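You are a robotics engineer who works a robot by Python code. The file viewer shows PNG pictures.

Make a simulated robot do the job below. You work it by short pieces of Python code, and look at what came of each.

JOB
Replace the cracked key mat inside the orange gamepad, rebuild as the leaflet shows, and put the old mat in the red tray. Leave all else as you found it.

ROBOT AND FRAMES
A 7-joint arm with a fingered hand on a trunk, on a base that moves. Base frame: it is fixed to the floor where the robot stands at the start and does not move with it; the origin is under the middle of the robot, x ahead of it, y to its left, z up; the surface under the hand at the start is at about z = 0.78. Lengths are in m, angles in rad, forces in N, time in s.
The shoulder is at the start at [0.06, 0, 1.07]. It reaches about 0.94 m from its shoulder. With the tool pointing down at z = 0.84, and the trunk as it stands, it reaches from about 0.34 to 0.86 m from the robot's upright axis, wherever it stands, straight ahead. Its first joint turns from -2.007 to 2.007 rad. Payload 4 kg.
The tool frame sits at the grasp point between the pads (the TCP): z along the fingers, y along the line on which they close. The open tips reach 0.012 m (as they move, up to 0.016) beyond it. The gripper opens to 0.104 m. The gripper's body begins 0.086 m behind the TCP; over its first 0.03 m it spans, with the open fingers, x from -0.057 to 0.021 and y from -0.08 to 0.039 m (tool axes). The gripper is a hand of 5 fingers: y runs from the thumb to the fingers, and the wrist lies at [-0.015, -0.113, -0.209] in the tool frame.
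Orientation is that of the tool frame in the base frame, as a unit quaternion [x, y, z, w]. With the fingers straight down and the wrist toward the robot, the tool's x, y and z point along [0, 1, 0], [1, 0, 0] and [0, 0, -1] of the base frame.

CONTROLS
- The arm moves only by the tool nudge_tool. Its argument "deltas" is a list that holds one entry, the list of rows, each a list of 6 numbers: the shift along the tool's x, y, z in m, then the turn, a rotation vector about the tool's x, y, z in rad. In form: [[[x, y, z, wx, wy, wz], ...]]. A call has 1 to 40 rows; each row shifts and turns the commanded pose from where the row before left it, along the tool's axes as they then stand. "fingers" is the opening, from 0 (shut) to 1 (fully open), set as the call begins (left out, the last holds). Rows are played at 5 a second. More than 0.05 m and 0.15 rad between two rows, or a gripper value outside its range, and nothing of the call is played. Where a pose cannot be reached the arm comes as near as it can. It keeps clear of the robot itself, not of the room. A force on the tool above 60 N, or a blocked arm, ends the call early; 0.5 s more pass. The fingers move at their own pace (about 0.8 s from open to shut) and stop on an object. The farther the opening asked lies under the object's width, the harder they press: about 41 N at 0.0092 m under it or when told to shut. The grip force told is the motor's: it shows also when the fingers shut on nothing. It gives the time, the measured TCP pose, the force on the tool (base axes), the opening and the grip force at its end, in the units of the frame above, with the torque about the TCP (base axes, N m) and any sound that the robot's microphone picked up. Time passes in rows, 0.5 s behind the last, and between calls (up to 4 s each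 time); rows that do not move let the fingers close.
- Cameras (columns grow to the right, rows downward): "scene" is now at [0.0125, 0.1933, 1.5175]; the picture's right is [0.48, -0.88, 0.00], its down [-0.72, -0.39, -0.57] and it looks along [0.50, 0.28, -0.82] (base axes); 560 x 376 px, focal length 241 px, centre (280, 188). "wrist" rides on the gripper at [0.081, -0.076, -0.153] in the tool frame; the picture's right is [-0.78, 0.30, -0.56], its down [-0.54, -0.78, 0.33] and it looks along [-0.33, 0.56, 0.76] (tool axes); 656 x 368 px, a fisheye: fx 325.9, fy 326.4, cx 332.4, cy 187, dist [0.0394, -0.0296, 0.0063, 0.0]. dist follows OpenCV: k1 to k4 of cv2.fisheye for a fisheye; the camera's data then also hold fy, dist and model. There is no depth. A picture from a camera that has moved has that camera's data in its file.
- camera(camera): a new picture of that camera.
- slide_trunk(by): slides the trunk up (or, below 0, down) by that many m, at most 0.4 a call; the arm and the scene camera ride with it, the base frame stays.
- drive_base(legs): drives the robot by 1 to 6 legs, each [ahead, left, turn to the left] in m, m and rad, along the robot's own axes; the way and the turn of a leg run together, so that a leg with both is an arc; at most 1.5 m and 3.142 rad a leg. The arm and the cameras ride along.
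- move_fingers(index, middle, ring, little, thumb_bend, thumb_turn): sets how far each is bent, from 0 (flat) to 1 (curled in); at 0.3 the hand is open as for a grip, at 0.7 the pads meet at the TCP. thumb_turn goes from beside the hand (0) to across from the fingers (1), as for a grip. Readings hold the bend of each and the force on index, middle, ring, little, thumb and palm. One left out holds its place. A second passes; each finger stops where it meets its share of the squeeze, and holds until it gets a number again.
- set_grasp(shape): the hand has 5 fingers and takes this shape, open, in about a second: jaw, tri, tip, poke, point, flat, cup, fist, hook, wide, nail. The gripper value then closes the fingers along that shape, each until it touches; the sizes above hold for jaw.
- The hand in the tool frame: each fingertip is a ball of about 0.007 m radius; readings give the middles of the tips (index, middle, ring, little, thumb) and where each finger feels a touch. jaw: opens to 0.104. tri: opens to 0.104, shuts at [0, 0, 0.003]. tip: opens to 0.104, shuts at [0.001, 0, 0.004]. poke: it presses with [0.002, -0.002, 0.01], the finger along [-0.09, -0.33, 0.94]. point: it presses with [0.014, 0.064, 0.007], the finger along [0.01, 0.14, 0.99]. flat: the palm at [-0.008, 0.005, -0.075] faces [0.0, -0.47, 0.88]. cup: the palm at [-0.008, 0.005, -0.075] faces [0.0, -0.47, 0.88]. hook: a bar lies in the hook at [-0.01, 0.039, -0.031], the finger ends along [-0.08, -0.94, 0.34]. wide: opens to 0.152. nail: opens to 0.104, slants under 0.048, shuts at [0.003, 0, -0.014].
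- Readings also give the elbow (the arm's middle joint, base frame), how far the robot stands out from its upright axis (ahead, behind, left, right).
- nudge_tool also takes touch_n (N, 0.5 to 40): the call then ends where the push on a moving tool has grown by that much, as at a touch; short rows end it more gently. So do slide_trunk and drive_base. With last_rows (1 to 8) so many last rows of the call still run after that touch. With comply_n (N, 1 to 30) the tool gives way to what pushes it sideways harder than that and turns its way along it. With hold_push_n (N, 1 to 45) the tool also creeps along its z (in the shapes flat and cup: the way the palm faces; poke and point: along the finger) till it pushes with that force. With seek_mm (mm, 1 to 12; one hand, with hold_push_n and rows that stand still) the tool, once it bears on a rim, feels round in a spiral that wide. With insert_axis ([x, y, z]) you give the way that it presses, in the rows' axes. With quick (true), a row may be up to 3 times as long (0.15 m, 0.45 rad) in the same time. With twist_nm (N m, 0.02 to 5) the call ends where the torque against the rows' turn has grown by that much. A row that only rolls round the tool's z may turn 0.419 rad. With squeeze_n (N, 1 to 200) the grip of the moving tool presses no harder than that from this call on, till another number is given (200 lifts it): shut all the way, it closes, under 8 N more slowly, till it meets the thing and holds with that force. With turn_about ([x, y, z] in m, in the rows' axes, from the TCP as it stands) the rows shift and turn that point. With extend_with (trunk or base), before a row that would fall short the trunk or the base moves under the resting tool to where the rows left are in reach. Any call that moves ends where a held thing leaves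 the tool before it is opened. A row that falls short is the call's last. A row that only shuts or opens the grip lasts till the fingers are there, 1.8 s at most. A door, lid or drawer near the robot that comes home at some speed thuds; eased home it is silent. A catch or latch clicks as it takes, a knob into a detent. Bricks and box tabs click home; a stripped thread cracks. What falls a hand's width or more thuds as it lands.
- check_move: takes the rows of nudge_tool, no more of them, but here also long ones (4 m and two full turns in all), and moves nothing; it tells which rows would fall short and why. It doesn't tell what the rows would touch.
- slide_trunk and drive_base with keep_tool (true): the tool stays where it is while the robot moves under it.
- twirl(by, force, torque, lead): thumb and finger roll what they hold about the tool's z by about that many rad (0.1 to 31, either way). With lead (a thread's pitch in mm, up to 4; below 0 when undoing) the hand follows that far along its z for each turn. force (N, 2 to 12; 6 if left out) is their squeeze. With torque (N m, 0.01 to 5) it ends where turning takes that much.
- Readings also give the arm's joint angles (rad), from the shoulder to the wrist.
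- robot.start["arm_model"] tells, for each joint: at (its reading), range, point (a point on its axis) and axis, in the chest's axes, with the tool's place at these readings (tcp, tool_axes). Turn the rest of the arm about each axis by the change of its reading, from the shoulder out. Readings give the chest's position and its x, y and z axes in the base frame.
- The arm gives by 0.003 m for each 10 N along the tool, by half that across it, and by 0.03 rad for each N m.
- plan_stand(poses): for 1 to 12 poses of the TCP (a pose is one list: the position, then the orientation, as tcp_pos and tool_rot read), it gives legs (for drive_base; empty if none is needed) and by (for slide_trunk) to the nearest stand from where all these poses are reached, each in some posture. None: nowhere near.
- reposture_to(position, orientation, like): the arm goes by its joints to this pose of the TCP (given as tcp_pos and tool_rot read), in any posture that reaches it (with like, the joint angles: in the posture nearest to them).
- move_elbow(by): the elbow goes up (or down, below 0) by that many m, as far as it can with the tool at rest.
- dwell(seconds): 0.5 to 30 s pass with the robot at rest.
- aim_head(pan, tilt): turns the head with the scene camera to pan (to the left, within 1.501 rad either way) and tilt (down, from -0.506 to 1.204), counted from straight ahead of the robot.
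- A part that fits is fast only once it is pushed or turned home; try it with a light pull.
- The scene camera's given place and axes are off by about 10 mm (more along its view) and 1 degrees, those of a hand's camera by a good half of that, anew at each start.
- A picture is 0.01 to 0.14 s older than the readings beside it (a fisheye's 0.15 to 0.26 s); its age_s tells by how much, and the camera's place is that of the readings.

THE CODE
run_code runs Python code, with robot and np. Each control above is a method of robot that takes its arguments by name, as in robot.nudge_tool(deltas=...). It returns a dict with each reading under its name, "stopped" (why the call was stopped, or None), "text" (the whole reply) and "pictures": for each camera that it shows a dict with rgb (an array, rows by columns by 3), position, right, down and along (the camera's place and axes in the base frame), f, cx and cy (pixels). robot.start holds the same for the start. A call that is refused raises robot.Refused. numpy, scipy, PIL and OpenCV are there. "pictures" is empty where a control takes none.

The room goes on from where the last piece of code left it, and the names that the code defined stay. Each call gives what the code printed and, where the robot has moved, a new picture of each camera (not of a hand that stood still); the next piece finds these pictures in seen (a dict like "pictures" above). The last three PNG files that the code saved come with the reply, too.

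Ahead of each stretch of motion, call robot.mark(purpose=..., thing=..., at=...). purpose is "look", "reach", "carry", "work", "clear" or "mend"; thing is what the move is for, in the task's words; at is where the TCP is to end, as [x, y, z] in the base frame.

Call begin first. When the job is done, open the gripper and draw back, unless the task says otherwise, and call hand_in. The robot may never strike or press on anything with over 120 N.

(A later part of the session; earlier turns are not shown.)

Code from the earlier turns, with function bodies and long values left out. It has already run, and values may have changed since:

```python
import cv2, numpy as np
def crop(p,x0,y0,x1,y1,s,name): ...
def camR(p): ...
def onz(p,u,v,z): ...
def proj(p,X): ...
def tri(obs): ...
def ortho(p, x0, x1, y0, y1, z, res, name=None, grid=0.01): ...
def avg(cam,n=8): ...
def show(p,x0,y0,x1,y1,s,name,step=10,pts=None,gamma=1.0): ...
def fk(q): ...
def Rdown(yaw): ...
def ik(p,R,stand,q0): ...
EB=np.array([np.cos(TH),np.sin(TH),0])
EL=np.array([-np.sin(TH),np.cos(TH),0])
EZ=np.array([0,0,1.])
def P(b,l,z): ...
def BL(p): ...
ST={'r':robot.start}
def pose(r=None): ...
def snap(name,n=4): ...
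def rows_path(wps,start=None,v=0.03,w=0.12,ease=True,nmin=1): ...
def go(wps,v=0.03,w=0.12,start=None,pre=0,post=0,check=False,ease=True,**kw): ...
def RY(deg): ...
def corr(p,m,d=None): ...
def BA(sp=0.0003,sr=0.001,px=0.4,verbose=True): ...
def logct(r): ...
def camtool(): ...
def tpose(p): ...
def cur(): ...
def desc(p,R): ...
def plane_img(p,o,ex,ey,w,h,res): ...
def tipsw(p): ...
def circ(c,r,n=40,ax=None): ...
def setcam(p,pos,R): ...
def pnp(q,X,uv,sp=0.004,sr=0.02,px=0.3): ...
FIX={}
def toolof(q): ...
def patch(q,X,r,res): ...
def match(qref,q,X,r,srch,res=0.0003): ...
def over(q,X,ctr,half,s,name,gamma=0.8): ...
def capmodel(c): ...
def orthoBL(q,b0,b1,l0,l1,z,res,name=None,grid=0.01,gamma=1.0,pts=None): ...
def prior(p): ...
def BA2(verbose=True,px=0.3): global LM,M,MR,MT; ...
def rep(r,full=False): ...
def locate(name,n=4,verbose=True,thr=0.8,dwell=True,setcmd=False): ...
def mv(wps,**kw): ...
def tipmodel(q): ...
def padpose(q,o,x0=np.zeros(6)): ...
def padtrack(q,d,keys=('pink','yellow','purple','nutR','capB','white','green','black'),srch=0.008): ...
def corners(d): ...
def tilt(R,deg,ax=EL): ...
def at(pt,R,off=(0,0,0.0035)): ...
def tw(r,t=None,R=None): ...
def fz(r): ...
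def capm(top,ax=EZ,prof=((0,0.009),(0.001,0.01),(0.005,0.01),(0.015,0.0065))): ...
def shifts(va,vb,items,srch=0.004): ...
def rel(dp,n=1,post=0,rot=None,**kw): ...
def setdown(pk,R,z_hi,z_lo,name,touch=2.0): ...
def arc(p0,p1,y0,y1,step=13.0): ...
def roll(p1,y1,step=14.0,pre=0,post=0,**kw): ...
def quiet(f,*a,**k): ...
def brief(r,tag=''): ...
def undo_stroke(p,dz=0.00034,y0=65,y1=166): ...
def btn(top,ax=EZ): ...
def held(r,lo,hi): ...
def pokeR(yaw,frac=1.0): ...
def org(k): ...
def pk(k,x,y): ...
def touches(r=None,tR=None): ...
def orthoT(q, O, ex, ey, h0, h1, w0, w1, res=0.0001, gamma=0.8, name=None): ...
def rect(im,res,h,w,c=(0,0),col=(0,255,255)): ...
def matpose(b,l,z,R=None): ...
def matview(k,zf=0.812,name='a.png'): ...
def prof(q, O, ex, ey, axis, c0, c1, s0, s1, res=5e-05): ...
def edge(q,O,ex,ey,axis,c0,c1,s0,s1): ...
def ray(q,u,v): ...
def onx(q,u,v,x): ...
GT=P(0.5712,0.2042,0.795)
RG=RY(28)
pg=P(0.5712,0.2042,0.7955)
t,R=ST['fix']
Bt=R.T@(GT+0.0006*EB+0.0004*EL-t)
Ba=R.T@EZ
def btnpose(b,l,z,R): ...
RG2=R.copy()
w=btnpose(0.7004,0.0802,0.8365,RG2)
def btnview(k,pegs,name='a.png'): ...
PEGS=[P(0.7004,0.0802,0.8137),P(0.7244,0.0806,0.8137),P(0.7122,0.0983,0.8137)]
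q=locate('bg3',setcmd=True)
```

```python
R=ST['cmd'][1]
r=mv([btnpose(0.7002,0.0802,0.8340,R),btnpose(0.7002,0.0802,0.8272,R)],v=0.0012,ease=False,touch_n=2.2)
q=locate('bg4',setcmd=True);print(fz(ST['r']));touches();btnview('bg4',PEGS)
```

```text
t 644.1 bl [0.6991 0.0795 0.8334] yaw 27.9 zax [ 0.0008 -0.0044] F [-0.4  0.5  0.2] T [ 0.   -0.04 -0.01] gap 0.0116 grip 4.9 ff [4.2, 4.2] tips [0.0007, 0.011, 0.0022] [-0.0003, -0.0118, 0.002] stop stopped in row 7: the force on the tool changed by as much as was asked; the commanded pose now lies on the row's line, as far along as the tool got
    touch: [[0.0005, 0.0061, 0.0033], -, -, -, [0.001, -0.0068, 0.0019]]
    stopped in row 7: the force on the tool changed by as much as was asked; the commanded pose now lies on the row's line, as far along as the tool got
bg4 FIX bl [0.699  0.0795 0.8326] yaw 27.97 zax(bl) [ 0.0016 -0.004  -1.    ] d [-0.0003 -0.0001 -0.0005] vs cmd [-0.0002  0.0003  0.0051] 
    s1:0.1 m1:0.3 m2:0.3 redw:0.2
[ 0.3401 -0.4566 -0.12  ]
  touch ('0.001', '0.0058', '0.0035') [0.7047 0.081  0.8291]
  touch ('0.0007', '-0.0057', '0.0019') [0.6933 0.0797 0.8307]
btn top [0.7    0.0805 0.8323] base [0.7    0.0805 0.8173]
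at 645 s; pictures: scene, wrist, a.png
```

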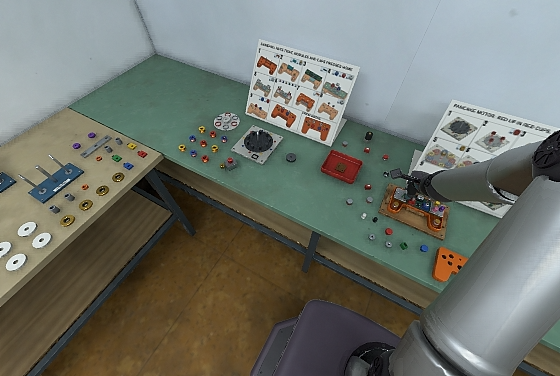

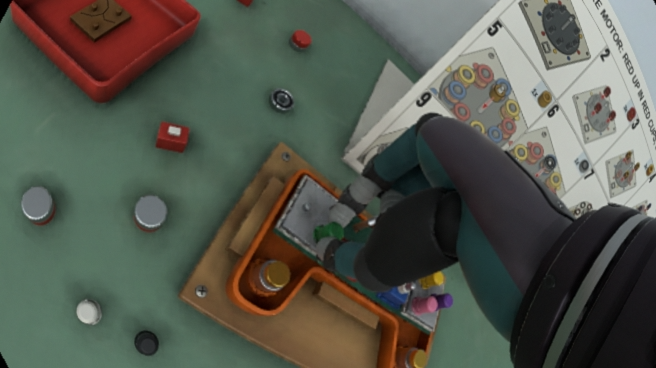

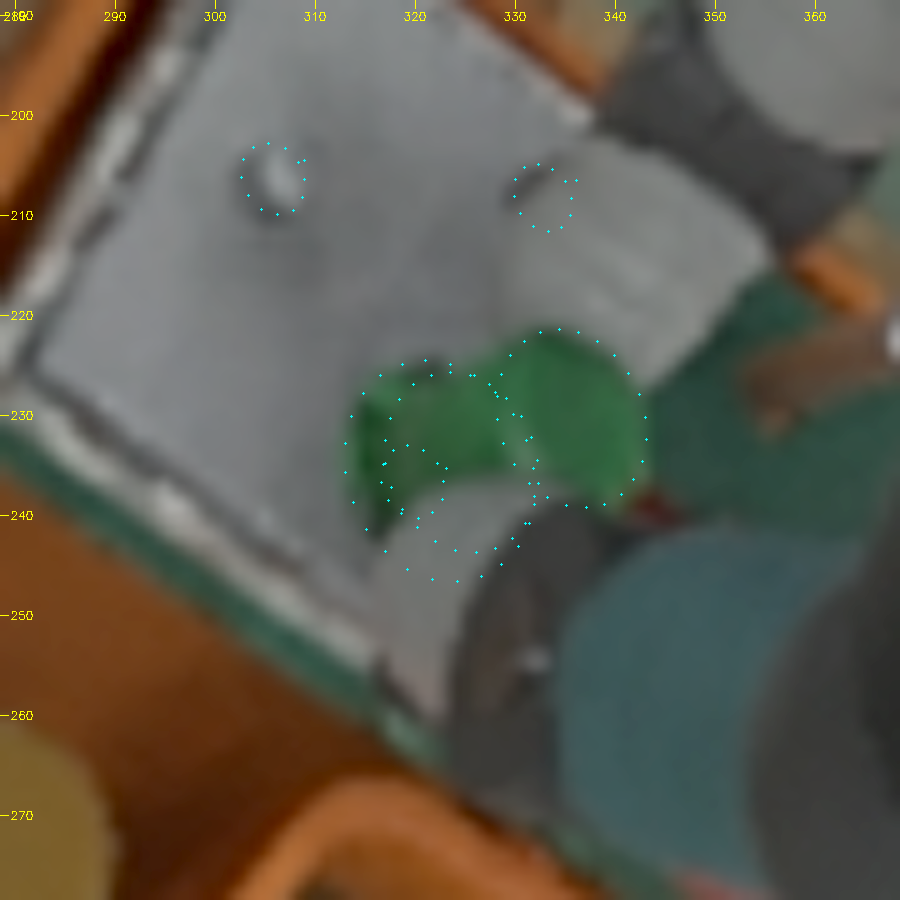

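```python
robot.mark(purpose='work',thing='green button',at=[float(x) for x in ST['cmd'][0]-0.0026*EZ])
r=rel(-0.0005*EB+0.0008*EL,n=2,post=5,hold_push_n=2.0)
q=locate('bg5',setcmd=True);print(fz(ST['r']));touches()
PEGS=[P(0.6997,0.0809,0.8147),P(0.7237,0.0809,0.8147),P(0.7117,0.0988,0.8147)]
btnview('bg5',PEGS)
```

```text
t 646.2 bl [0.7005 0.0794 0.8293] yaw 27.9 zax [ 0.0019 -0.006 ] F [-1.   0.1  2.5] T [ 0.01  0.03 -0.03] gap 0.0119 grip 5.1 ff [4.3, 4.9] tips [0.0007, 0.011, 0.0022] [-0.0003, -0.0118, 0.002] stop None
    mean force: [-0.07, -0.03, 0.58]
    touch: [[0.0017, 0.0055, 0.0035], -, -, -, [0.0014, -0.0067, 0.002]]
bg5 FIX bl [0.6991 0.0797 0.8287] yaw 27.95 zax(bl) [ 0.0031 -0.0055 -1.    ] d [-0.0005  0.0002 -0.0003] vs cmd [ 0.0006 -0.0006 -0.0039] 
    s1:0.1 m1:0.3 m2:0.1 redw:0.3
[-0.6487 -0.1514  2.79  ]
  touch ('0.0008', '0.0053', '0.003') [0.7043 0.081  0.8257]
  touch ('0.0006', '-0.006', '0.0026') [0.6931 0.0797 0.8261]
btn top [0.7001 0.0807 0.8284] base [0.7001 0.0807 0.8134]
at 647 s; pictures: scene, wrist, a.png
```

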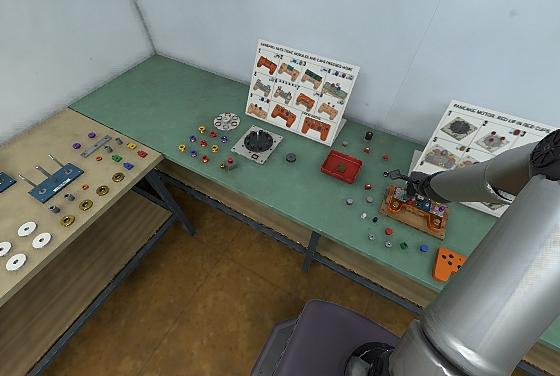

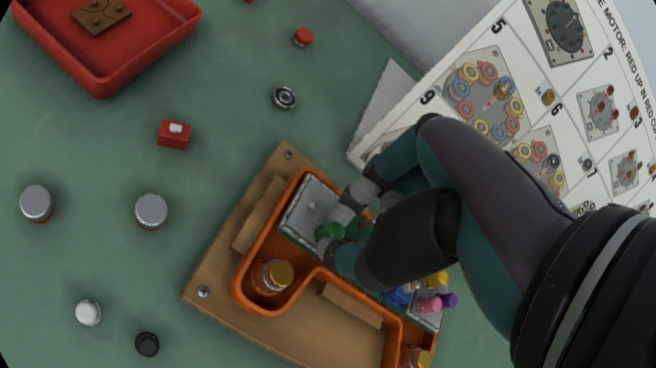

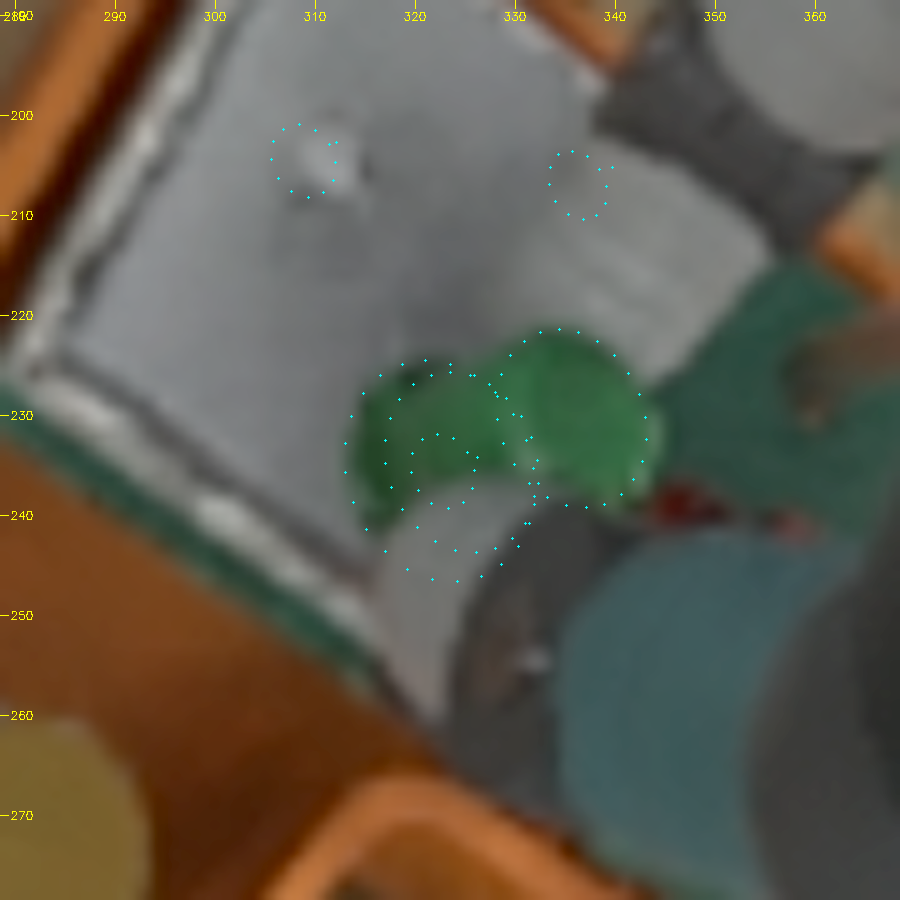

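```python
t,R=ST['cmd']
robot.mark(purpose='clear',thing='green button',at=[float(x) for x in t+0.02*EZ])
r=mv([(t+0.008*EZ,R),(t+0.02*EZ,R)],v=0.008,pre=2,fingers=0.18)
WT=P(0.5865,0.1715,0.795);RW=RY(63)
pw=WT+0.0003*EZ-RW@np.array([0.0008,0,0])
robot.mark(purpose='reach',thing='white button',at=[float(x) for x in pw])
r=mv([(P(0.68,0.097,0.853),RY(34)),(P(0.60,0.16,0.835),RY(59)),(pw+0.02*EZ,RW),(pw+0.008*EZ,RW),(pw,RW)],v=0.022)
q=locate('bw1',setcmd=True);print(fz(ST['r']));tw(ST['r'],*ST['fix'])
over(q,tipmodel(q)+btn(WT),WT,45,9,'a.png',0.8)
orthoBL(q,0.68,0.745,0.06,0.125,0.8147,0.0001,'b.png',0.005,0.8)
```

```text
t 648.9 bl [0.6998 0.0788 0.8476] yaw 27.9 zax [ 0.0008 -0.0044] F [-0.7  0.4  0.4] T [-0.01  0.01 -0.01] gap 0.0212 grip 0.1 ff [0.0, 0.0] tips [0.001, 0.0155, 0.0042] [-0.0005, -0.0165, 0.0019] stop None
t 651.6 bl [0.5871 0.1692 0.7958] yaw 62.8 zax [-0.0016  0.0012] F [0.1 0.6 0.9] T [-0.    0.02  0.  ] gap 0.0212 grip 0.1 ff [0.0, 0.0] tips [0.001, 0.0155, 0.0042] [-0.0005, -0.0165, 0.0019] stop None
bw1 FIX bl [0.5858 0.1695 0.7956] yaw 62.84 zax(bl) [-0.003  -0.0008 -1.    ] d [-0.0007 -0.0006 -0.0002] vs cmd [-0.0012 -0.0014  0.0003] 
    spot1:0.1
[-0.1159  0.1894  0.39  ]
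bend [0.63, 0.93, 0.95, 0.96, 0.62, 1.0] ff [0.0, 0.0, 0.1, 0.0, 0.1, 0.0] F [0.2, 0.2, 0.7]
[[0.597  0.1803 0.7914]
 [0.5891 0.1601 0.8434]
 [0.5968 0.1462 0.8523]
 [0.603  0.1366 0.8574]
 [0.5735 0.1585 0.7938]]
at 652 s; pictures: scene, wrist, a.png, b.png
```

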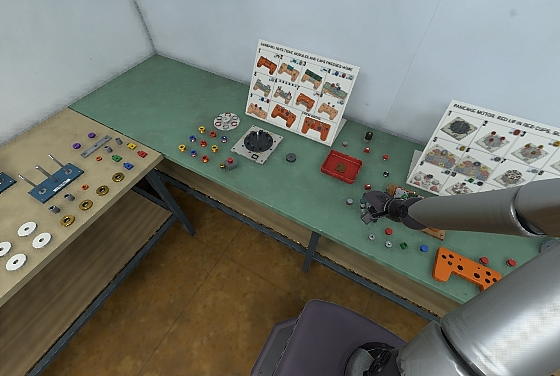

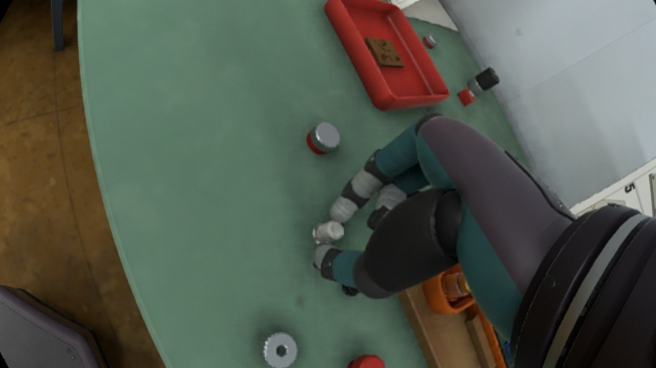

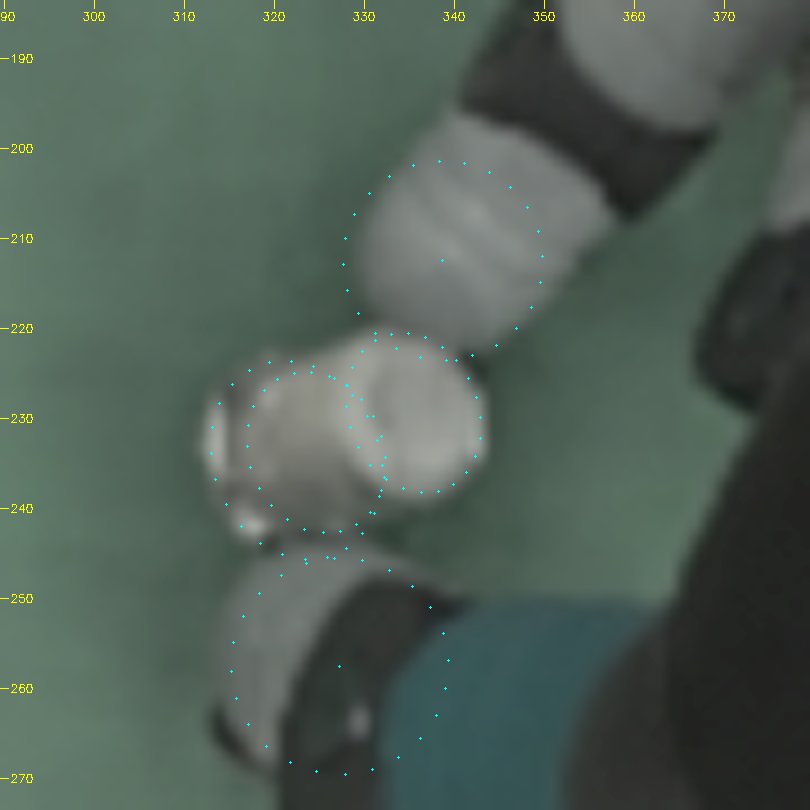

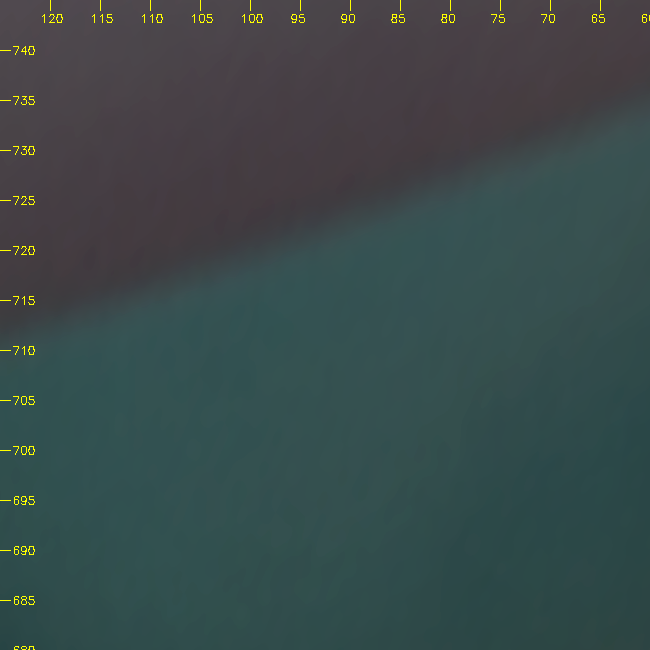

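```python
R=ST['cmd'][1]
r=rel(R@np.array([0,0.0008,0]),n=1,post=3,fingers=0.0,squeeze_n=5)
q=locate('bw2',setcmd=True);touches();t,R=ST['fix']
assert held(ST['r'],0.008,0.015)
over(q,tipmodel(q)+btn(t+R@Bt,R@Ba),WT,45,9,'c.png',0.8)
RW2=R.copy()
w=btnpose(0.7238,0.0808,0.8368,RW2)
robot.mark(purpose='carry',thing='white button',at=[float(x) for x in w[0]-0.0072*EZ])
r=mv([(t+0.012*EZ,RW2),(t+0.045*EZ+0.03*EB-0.015*EL,RW2),(w[0]+0.018*EZ-0.012*EB+0.014*EL,RW2),(w[0]+0.009*EZ,RW2),w],v=0.022)
q=locate('bw3',setcmd=True);touches();btnview('bw3',PEGS)
orthoBL(q,0.68,0.745,0.06,0.125,0.8147,0.0001,'b.png',0.005,0.8)
```

```text
t 653.8 bl [0.5887 0.17   0.7958] yaw 62.8 zax [-0.0028 -0.0004] F [ 0.7 -0.4 -0.3] T [-0.01  0.02 -0.01] gap 0.0062 grip 4.5 ff [4.4, 4.5] tips [0.0013, 0.01, 0.0034] [-0.0003, -0.0116, 0.0028] stop None
    mean force: [0.08, 0.18, 0.75]
    touch: [[0.0015, 0.0043, 0.0034], -, -, -, [0.0005, -0.007, 0.003]]
bw2 FIX bl [0.5873 0.1701 0.7954] yaw 62.89 zax(bl) [-0.0034  0.     -1.    ] d [-0.0012 -0.0007 -0.0004] vs cmd [ 0.0008  0.     -0.0002] 
    spot1:0.1
  touch ('0.0018', '0.0047', '0.0037') [0.5897 0.1745 0.7917]
  touch ('0.0011', '-0.0068', '0.003') [0.5814 0.1665 0.7924]
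t 657.2 bl [0.7252 0.0802 0.837 ] yaw 63.0 zax [0.0003 0.0072] F [0.2 0.6 0.6] T [-0.01  0.03  0.03] gap 0.0062 grip 5.0 ff [4.4, 4.4] tips [0.0013, 0.01, 0.0034] [-0.0003, -0.0116, 0.0028] stop None
    touch: [[0.0015, 0.0057, 0.0039], -, -, -, [0.0005, -0.0059, 0.0032]]
bw3 FIX bl [0.7239 0.0811 0.8366] yaw 63.04 zax(bl) [ 0.0021  0.0046 -1.    ] d [-0.0017  0.0005 -0.0005] vs cmd [ 0.0004  0.0016 -0.0005] 
    s1:0.5 spot1:0.1 m1:0.6 m2:0.5 redw:0.1
  touch ('0.0023', '0.0054', '0.0042') [0.7265 0.0863 0.8324]
  touch ('0.0013', '-0.0063', '0.0028') [0.7182 0.078  0.8337]
btn top [0.7242 0.0824 0.8363] base [0.7241 0.0826 0.8213]
at 658 s; pictures: scene, wrist, c.png, a.png, b.png
```

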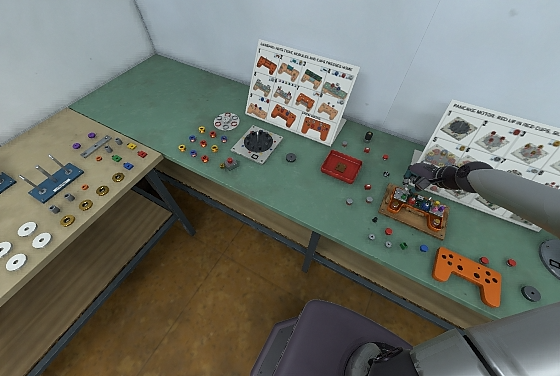

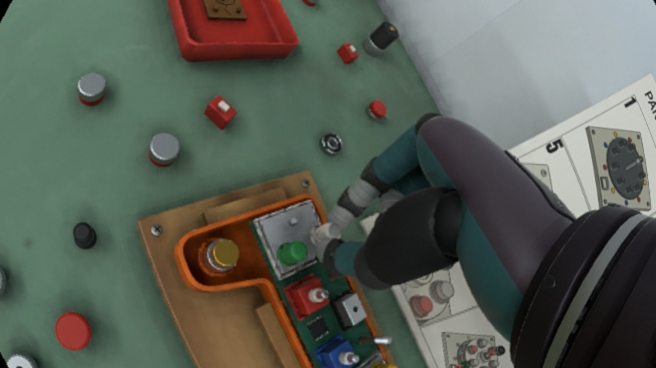

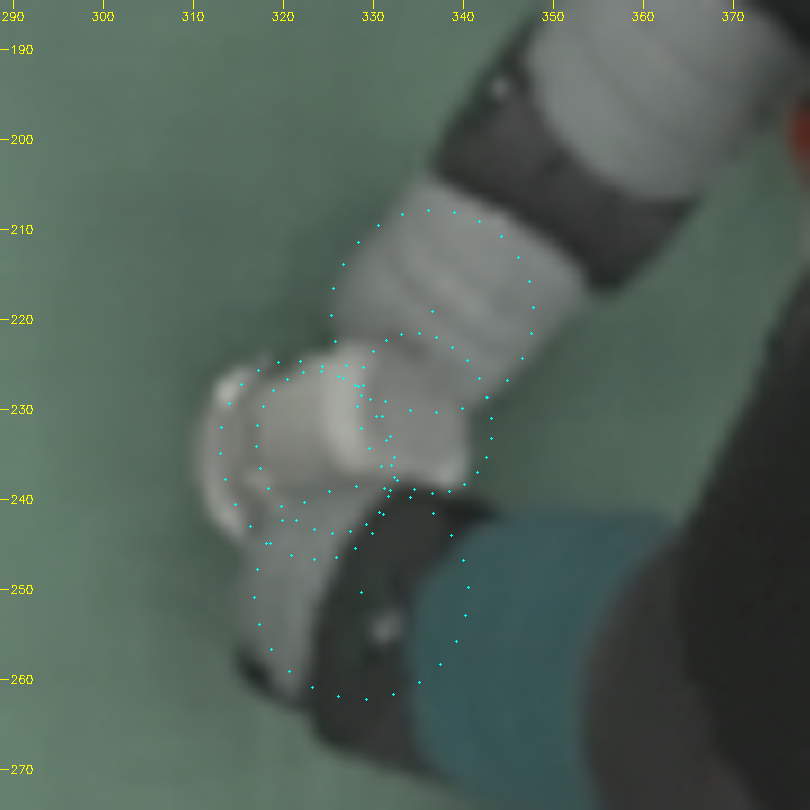

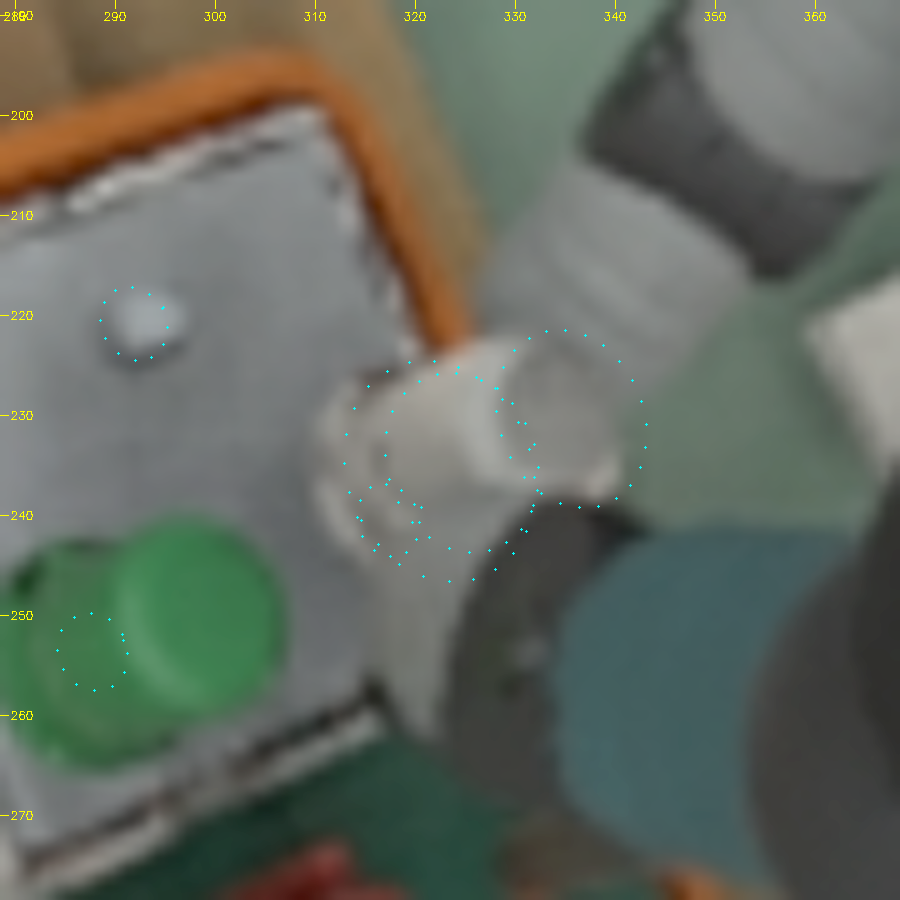

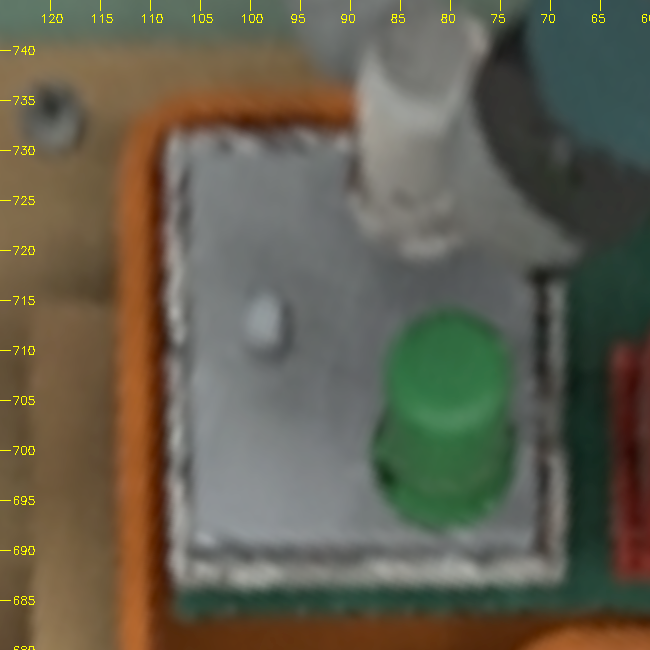

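```python
Bt0=Bt.copy();Bt=Bt0+np.array([0.0014,-0.0013,0])
PEGS=[P(0.6993,0.0806,0.8147),P(0.7233,0.0806,0.8147),P(0.7113,0.0985,0.8147)]
R=ST['cmd'][1];print(BL(ST['cmd'][0]+R@Bt))
r=mv([btnpose(0.7233,0.0806,0.8345,R),btnpose(0.7233,0.0806,0.8278,R)],v=0.0012,ease=False,touch_n=3)
q=locate('bw4',setcmd=True);print(fz(ST['r']));touches();btnview('bw4',PEGS)
```

```text
[0.7223 0.0827 0.8363]
t 659.8 bl [0.7254 0.0779 0.8292] yaw 63.0 zax [0.0019 0.006 ] F [-0.6  0.6  3.3] T [ 0.03  0.01 -0.01] gap 0.0063 grip 4.6 ff [4.7, 4.9] tips [0.0013, 0.01, 0.0034] [-0.0003, -0.0116, 0.0028] stop None
    touch: [[0.002, 0.005, 0.0037], -, -, -, [0.0028, -0.0063, 0.0034]]
bw4 FIX bl [0.7244 0.0786 0.8296] yaw 63.05 zax(bl) [ 0.0019  0.0057 -1.    ] d [-0.0009  0.0004  0.0004] vs cmd [-0.0005 -0.0005  0.0014] 
    s1:0.4 spot1:0.1 m1:0.6 m2:0.4 redw:0.1
[-0.1308 -0.0537  3.    ]
  touch ('0.0016', '0.0052', '0.0041') [0.7274 0.0832 0.8255]
  touch ('0.0022', '-0.0058', '0.0032') [0.7186 0.0765 0.8263]
btn top [0.7228 0.0801 0.8292] base [0.7228 0.0803 0.8142]
at 660 s; pictures: scene, wrist, a.png
```

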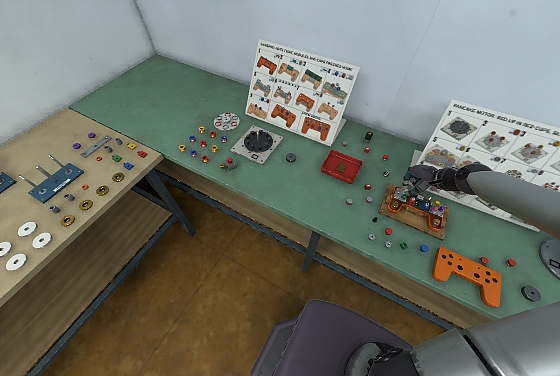

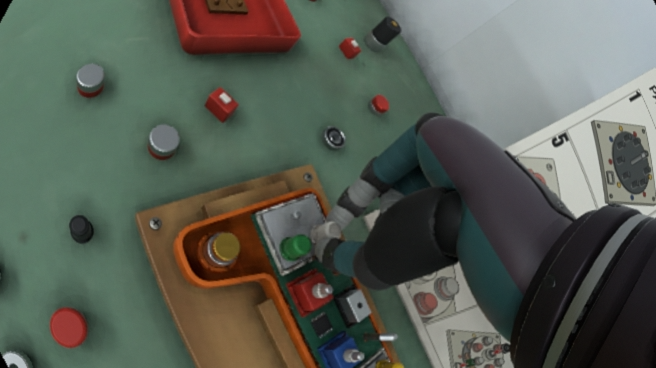

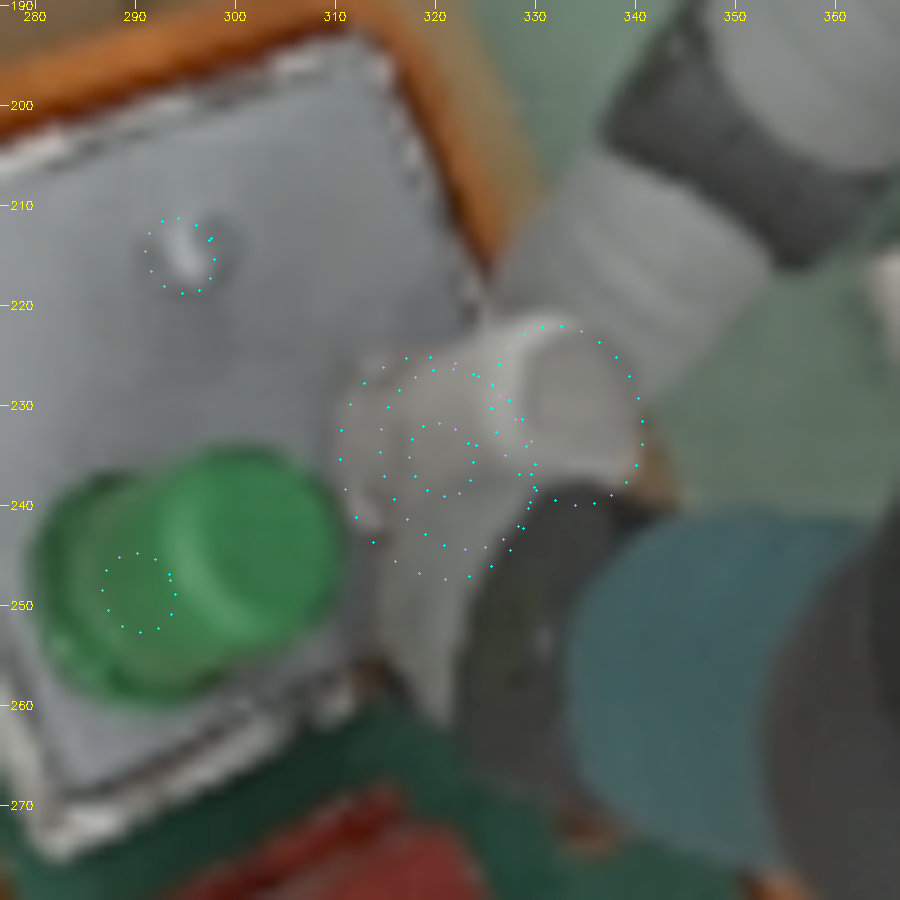

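```python
t,R=ST['cmd']
robot.mark(purpose='clear',thing='white button',at=[float(x) for x in t+0.02*EZ])
r=mv([(t+0.008*EZ,R),(t+0.02*EZ,R)],v=0.008,pre=2,fingers=0.165)
KT=P(0.5902,0.1345,0.795);RK=RY(25)
pk_=KT+0.0003*EZ-RK@np.array([0.0008,0.0003,0])
robot.mark(purpose='reach',thing='black button',at=[float(x) for x in pk_])
r=mv([(P(0.70,0.09,0.853),RY(57)),(P(0.605,0.13,0.838),RY(29)),(pk_+0.02*EZ,RK),(pk_+0.008*EZ,RK),(pk_,RK)],v=0.022)
q=locate('bk1',setcmd=True);print(fz(ST['r']));tw(ST['r'],*ST['fix'])
over(q,tipmodel(q)+btn(KT),KT,45,9,'a.png',0.6)
orthoBL(q,0.68,0.745,0.06,0.125,0.8147,0.0001,'b.png',0.005,0.8)
```

```text
t 662.6 bl [0.7252 0.0775 0.8479] yaw 63.0 zax [0.0019 0.006 ] F [0.6 0.9 0.4] T [-0.02  0.03  0.04] gap 0.0151 grip 0.0 ff [0.0, 0.0] tips [0.0008, 0.0147, 0.0039] [0.0009, -0.0173, 0.0029] stop None
t 665.2 bl [0.5909 0.1334 0.7944] yaw 24.9 zax [-0.0039  0.0021] F [-0.1  0.  -0.9] T [ 0.   -0.02 -0.01] gap 0.0151 grip 0.1 ff [0.1, 0.1] tips [0.0008, 0.0147, 0.0039] [0.0009, -0.0173, 0.0029] stop None
bk1 FIX bl [0.5888 0.1338 0.795 ] yaw 24.87 zax(bl) [-0.0034  0.0031 -1.    ] d [-0.0005 -0.0007  0.0003] vs cmd [-0.0011  0.0001 -0.0003] 
    m1:0.3 m2:0.1 redw:0.5
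[ 0.198   0.1882 -0.19  ]
bend [0.62, 0.93, 0.95, 0.96, 0.64, 1.0] ff [0.0, 0.0, 0.0, 0.0, 0.1, 0.0] F [-0.6, -0.1, -0.4]
[[0.6034 0.1352 0.7911]
 [0.5856 0.126  0.8434]
 [0.583  0.1091 0.8495]
 [0.5814 0.0956 0.8566]
 [0.5715 0.1341 0.7922]]
at 666 s; pictures: scene, wrist, a.png, b.png
```

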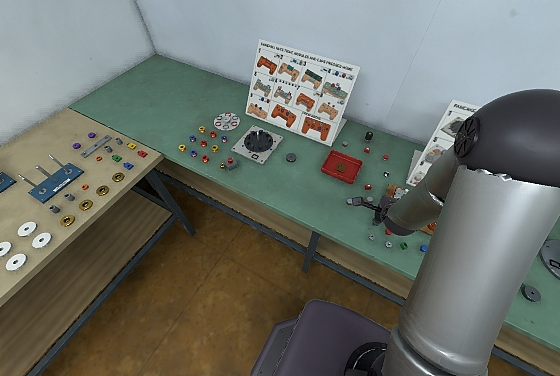

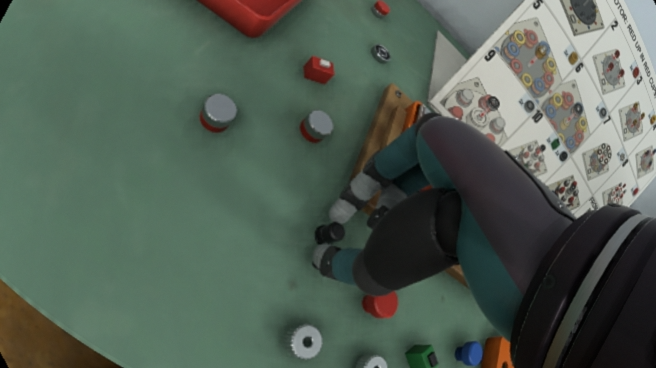

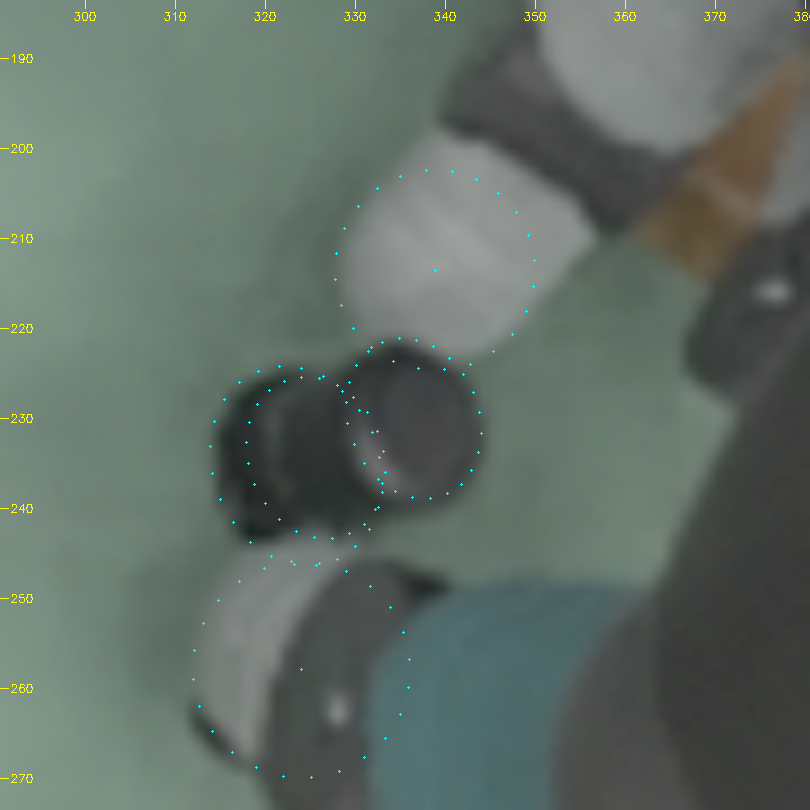

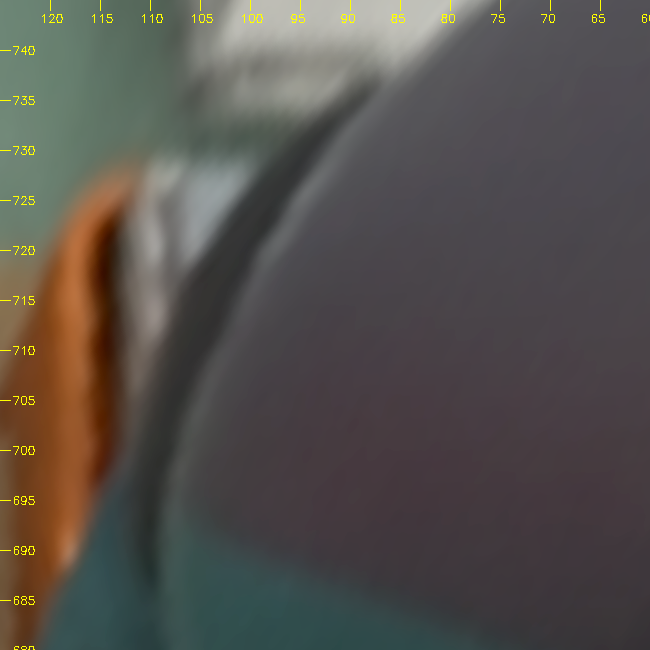

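```python
R=ST['cmd'][1]
r=rel(R@np.array([0,0.0015,0]),n=1,post=3,fingers=0.0,squeeze_n=5)
q=locate('bk2',setcmd=True);touches();t,R=ST['fix']
assert held(ST['r'],0.008,0.015)
Bt=Bt0+np.array([0,-0.0012,0])
over(q,tipmodel(q)+btn(t+R@Bt,R@Ba),KT,45,9,'c.png',0.6)
RK2=R.copy()
w=btnpose(0.7113,0.0985,0.8368,RK2)
robot.mark(purpose='carry',thing='black button',at=[float(x) for x in w[0]-0.0072*EZ])
r=mv([(t+0.012*EZ,RK2),(t+0.045*EZ+0.025*EB-0.005*EL,RK2),(w[0]+0.018*EZ-0.015*EB+0.008*EL,RK2),(w[0]+0.009*EZ,RK2),w],v=0.022)
q=locate('bk3',setcmd=True);touches();btnview('bk3',PEGS)
orthoBL(q,0.68,0.745,0.06,0.125,0.8147,0.0001,'b.png',0.005,0.8)
```

```text
t 667.1 bl [0.5932 0.1333 0.7949] yaw 24.9 zax [-0.0039  0.0021] F [-0.4 -0.4  0.5] T [-0.01 -0.02 -0.01] gap 0.0044 grip 5.5 ff [5.9, 6.1] tips [0.0007, 0.0098, 0.0051] [-0.0004, -0.0136, 0.0026] stop None
    mean force: [-0.27, 0.02, 0.5]
    touch: [[-0.0002, 0.0047, 0.0042], -, -, -, [-0.0004, -0.0071, 0.0027]]
bk2 FIX bl [0.592  0.1339 0.7944] yaw 24.90 zax(bl) [-0.0018  0.0032 -1.    ] d [-0.0006  0.      0.0001] vs cmd [ 0.0017 -0.     -0.0006] 
    s3:0.6 spot1:0.3 m1:0.6 m2:0.2 redw:0.4 bear:0.3
  touch ('0.0005', '0.0048', '0.0046') [0.5967 0.1346 0.7898]
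  touch ('0.0006', '-0.0074', '0.0029') [0.5845 0.1342 0.7915]
t 669.9 bl [0.7127 0.0979 0.8366] yaw 24.9 zax [-0.0039  0.0021] F [-0.1 -0.9  0.6] T [-0.02  0.04 -0.02] gap 0.0051 grip 4.9 ff [6.0, 6.0] tips [0.0007, 0.0098, 0.0051] [0.0009, -0.0119, 0.0031] stop None
    touch: [[-0.0004, 0.005, 0.004], -, -, -, [0.0006, -0.0073, 0.0023]]
bk3 FIX bl [0.7117 0.0986 0.8364] yaw 24.96 zax(bl) [-0.0032  0.0028 -1.    ] d [-0.001   0.0001 -0.0005] vs cmd [ 0.0003  0.0009 -0.0008] 
    s1:0.1 m1:0.6 m2:0.2 redw:0.3
  touch ('0.0005', '0.0054', '0.0043') [0.7171 0.0993 0.832 ]
  touch ('0.0016', '-0.0067', '0.0029') [0.705  0.0999 0.8335]
btn top [0.7116 0.0994 0.836 ] base [0.7115 0.0995 0.821 ]
at 670 s; pictures: scene, wrist, c.png, a.png, b.png
```

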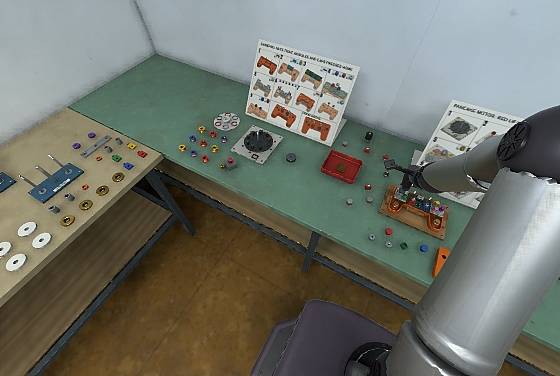

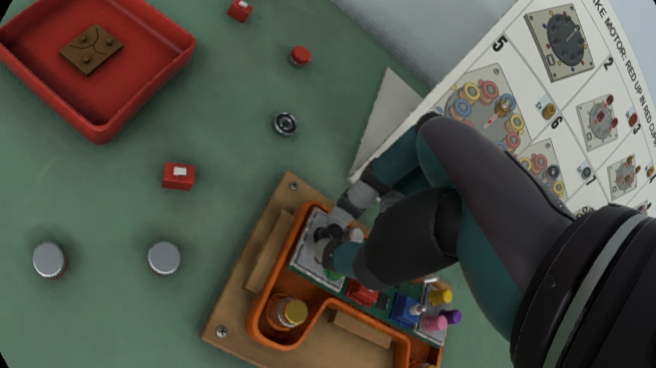

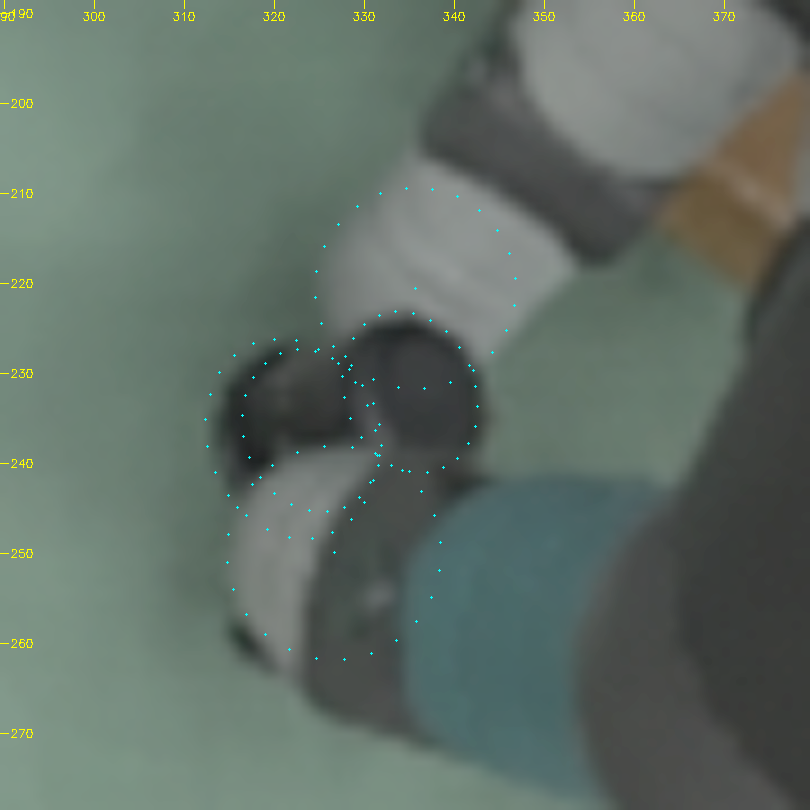

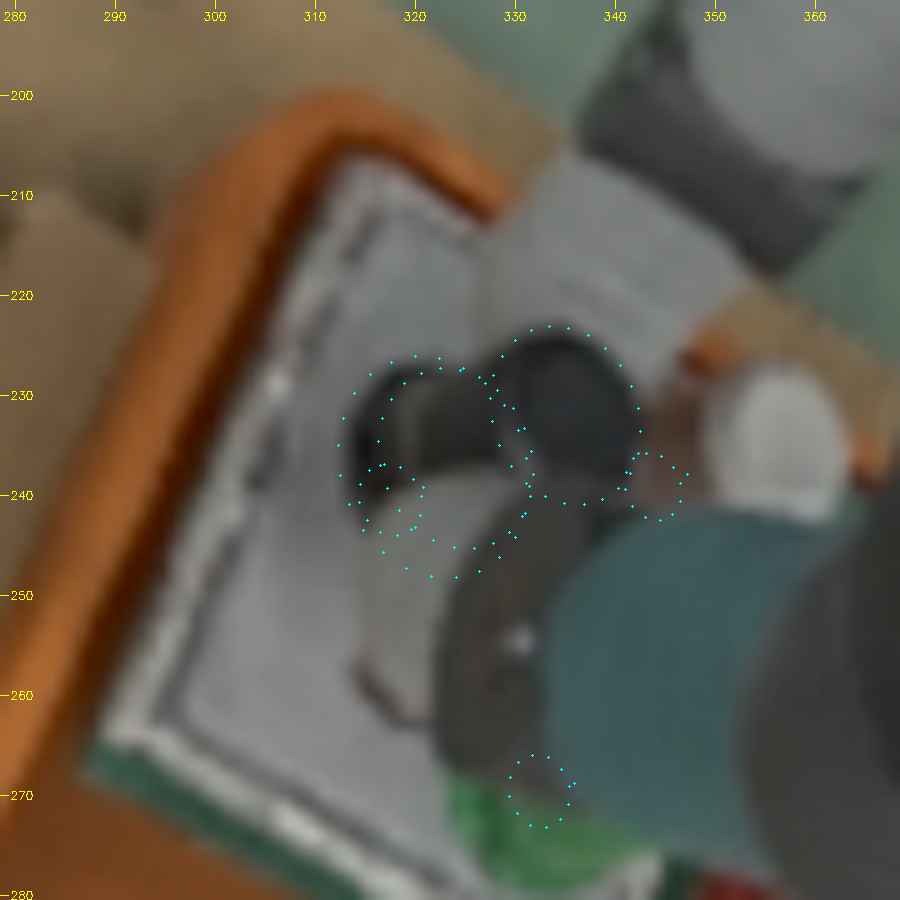

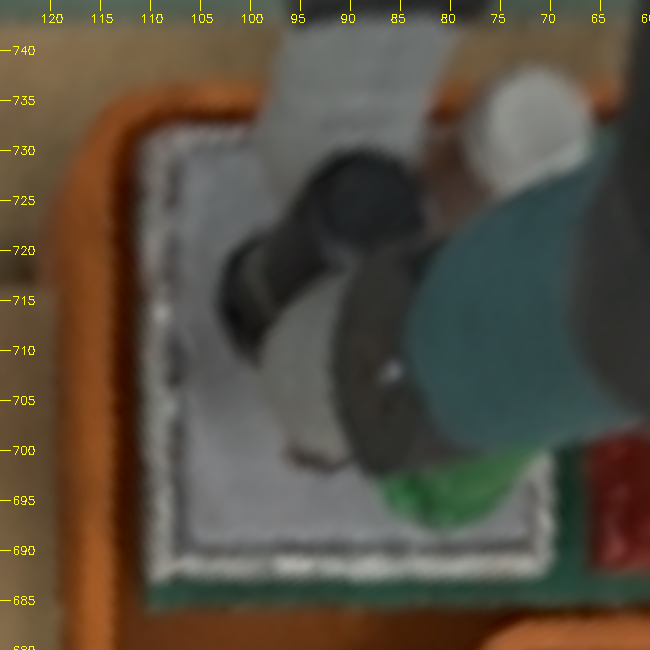

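```python
Bt=Bt+np.array([-0.0004,-0.0001,0])
R=ST['cmd'][1];print(BL(ST['cmd'][0]+R@Bt))
r=mv([btnpose(0.7112,0.0988,0.8345,R),btnpose(0.7112,0.0988,0.8280,R)],v=0.0012,ease=False,touch_n=3)
q=locate('bk4',setcmd=True);print(fz(ST['r']));touches();btnview('bk4',PEGS)
```

```text
[0.7115 0.099  0.836 ]
t 672.4 bl [0.7126 0.0974 0.8337] yaw 24.9 zax [-0.0039  0.0021] F [ 0.   0.3 -0.5] T [-0.01  0.   -0.01] gap 0.0023 grip 5.3 ff [5.4, 5.3] tips [0.0007, 0.01, 0.0051] [-0.0001, -0.0117, 0.0035] stop stopped in row 7: the force on the tool changed by as much as was asked; the commanded pose now lies on the row's line, as far along as the tool got
    touch: [[0.0004, 0.0053, 0.0054], -, -, -, [0.0008, -0.0067, 0.0046]]
    stopped in row 7: the force on the tool changed by as much as was asked; the commanded pose now lies on the row's line, as far along as the tool got
bk4 FIX bl [0.7111 0.099  0.8332] yaw 24.96 zax(bl) [-0.003   0.0028 -1.    ] d [-0.0013  0.0013 -0.0008] vs cmd [-0.0003  0.0006  0.0049] 
    s1:0.2 m1:0.5 m2:0.2 redw:0.5
[-0.234  -0.1189 -0.17  ]
  touch ('0.0008', '0.0051', '0.0052') [0.7161 0.1    0.828 ]
  touch ('0.0003', '-0.0073', '0.0039') [0.7038 0.099  0.8293]
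btn top [0.7109 0.0994 0.8329] base [0.7108 0.0996 0.8179]
at 673 s; pictures: scene, wrist, a.png
```

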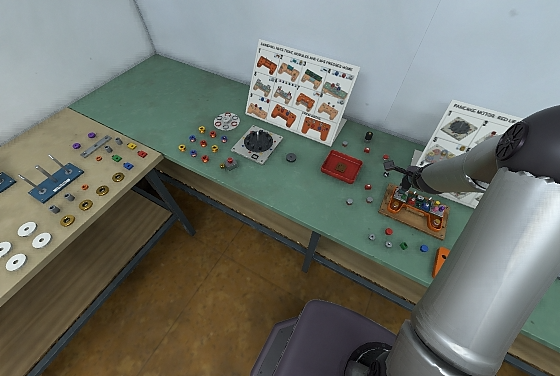

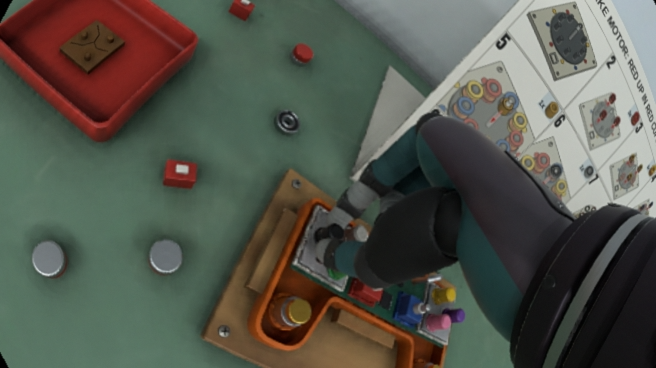

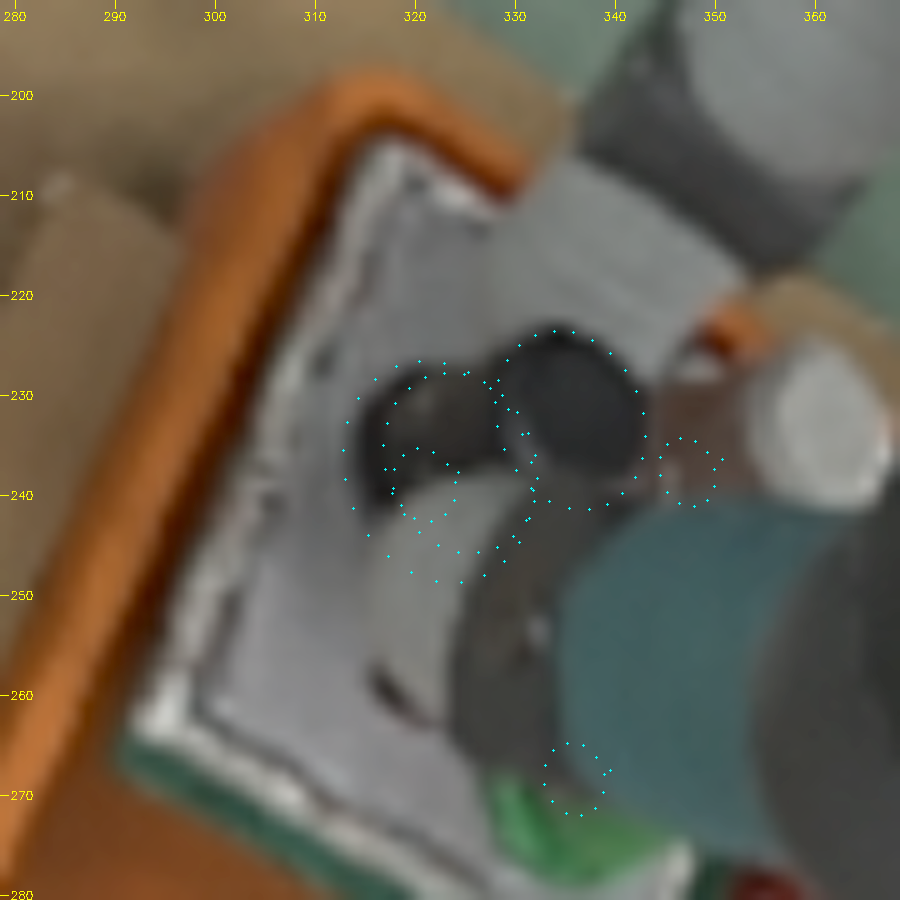

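```python
robot.mark(purpose='work',thing='black button',at=[float(x) for x in ST['cmd'][0]-0.0035*EZ])
r=rel(0.0003*EB-0.0009*EL,n=2,post=5,hold_push_n=2.0)
q=locate('bk5',setcmd=True);print(fz(ST['r']));touches()
btnview('bk5',PEGS)
```

```text
t 674.4 bl [0.7124 0.0962 0.8291] yaw 24.9 zax [-0.0011  0.0016] F [-0.9 -0.6  2.2] T [0.   0.03 0.  ] gap 0.0032 grip 5.0 ff [5.8, 6.2] tips [0.0023, 0.0088, 0.0056] [0.001, -0.0129, 0.0035] stop None
    mean force: [0.04, -0.09, 0.28]
    touch: [[0.0005, 0.0049, 0.0052], -, -, -, [0.0013, -0.0072, 0.0044]]
bk5 FIX bl [0.7115 0.0977 0.8286] yaw 24.95 zax(bl) [-0.0013  0.0025 -1.    ] d [-0.0005  0.0009 -0.0004] vs cmd [ 0.0001 -0.0003 -0.0046] 
    s1:0.2 m1:0.5 m2:0.2 redw:0.3
[-0.3652 -0.4326  2.99  ]
  touch ('0.001', '0.0051', '0.0039') [0.7166 0.099  0.8247]
  touch ('0.0014', '-0.0073', '0.0036') [0.7042 0.0989 0.825 ]
btn top [0.7113 0.0982 0.8283] base [0.7112 0.0983 0.8133]
at 675 s; pictures: scene, wrist, a.png
```

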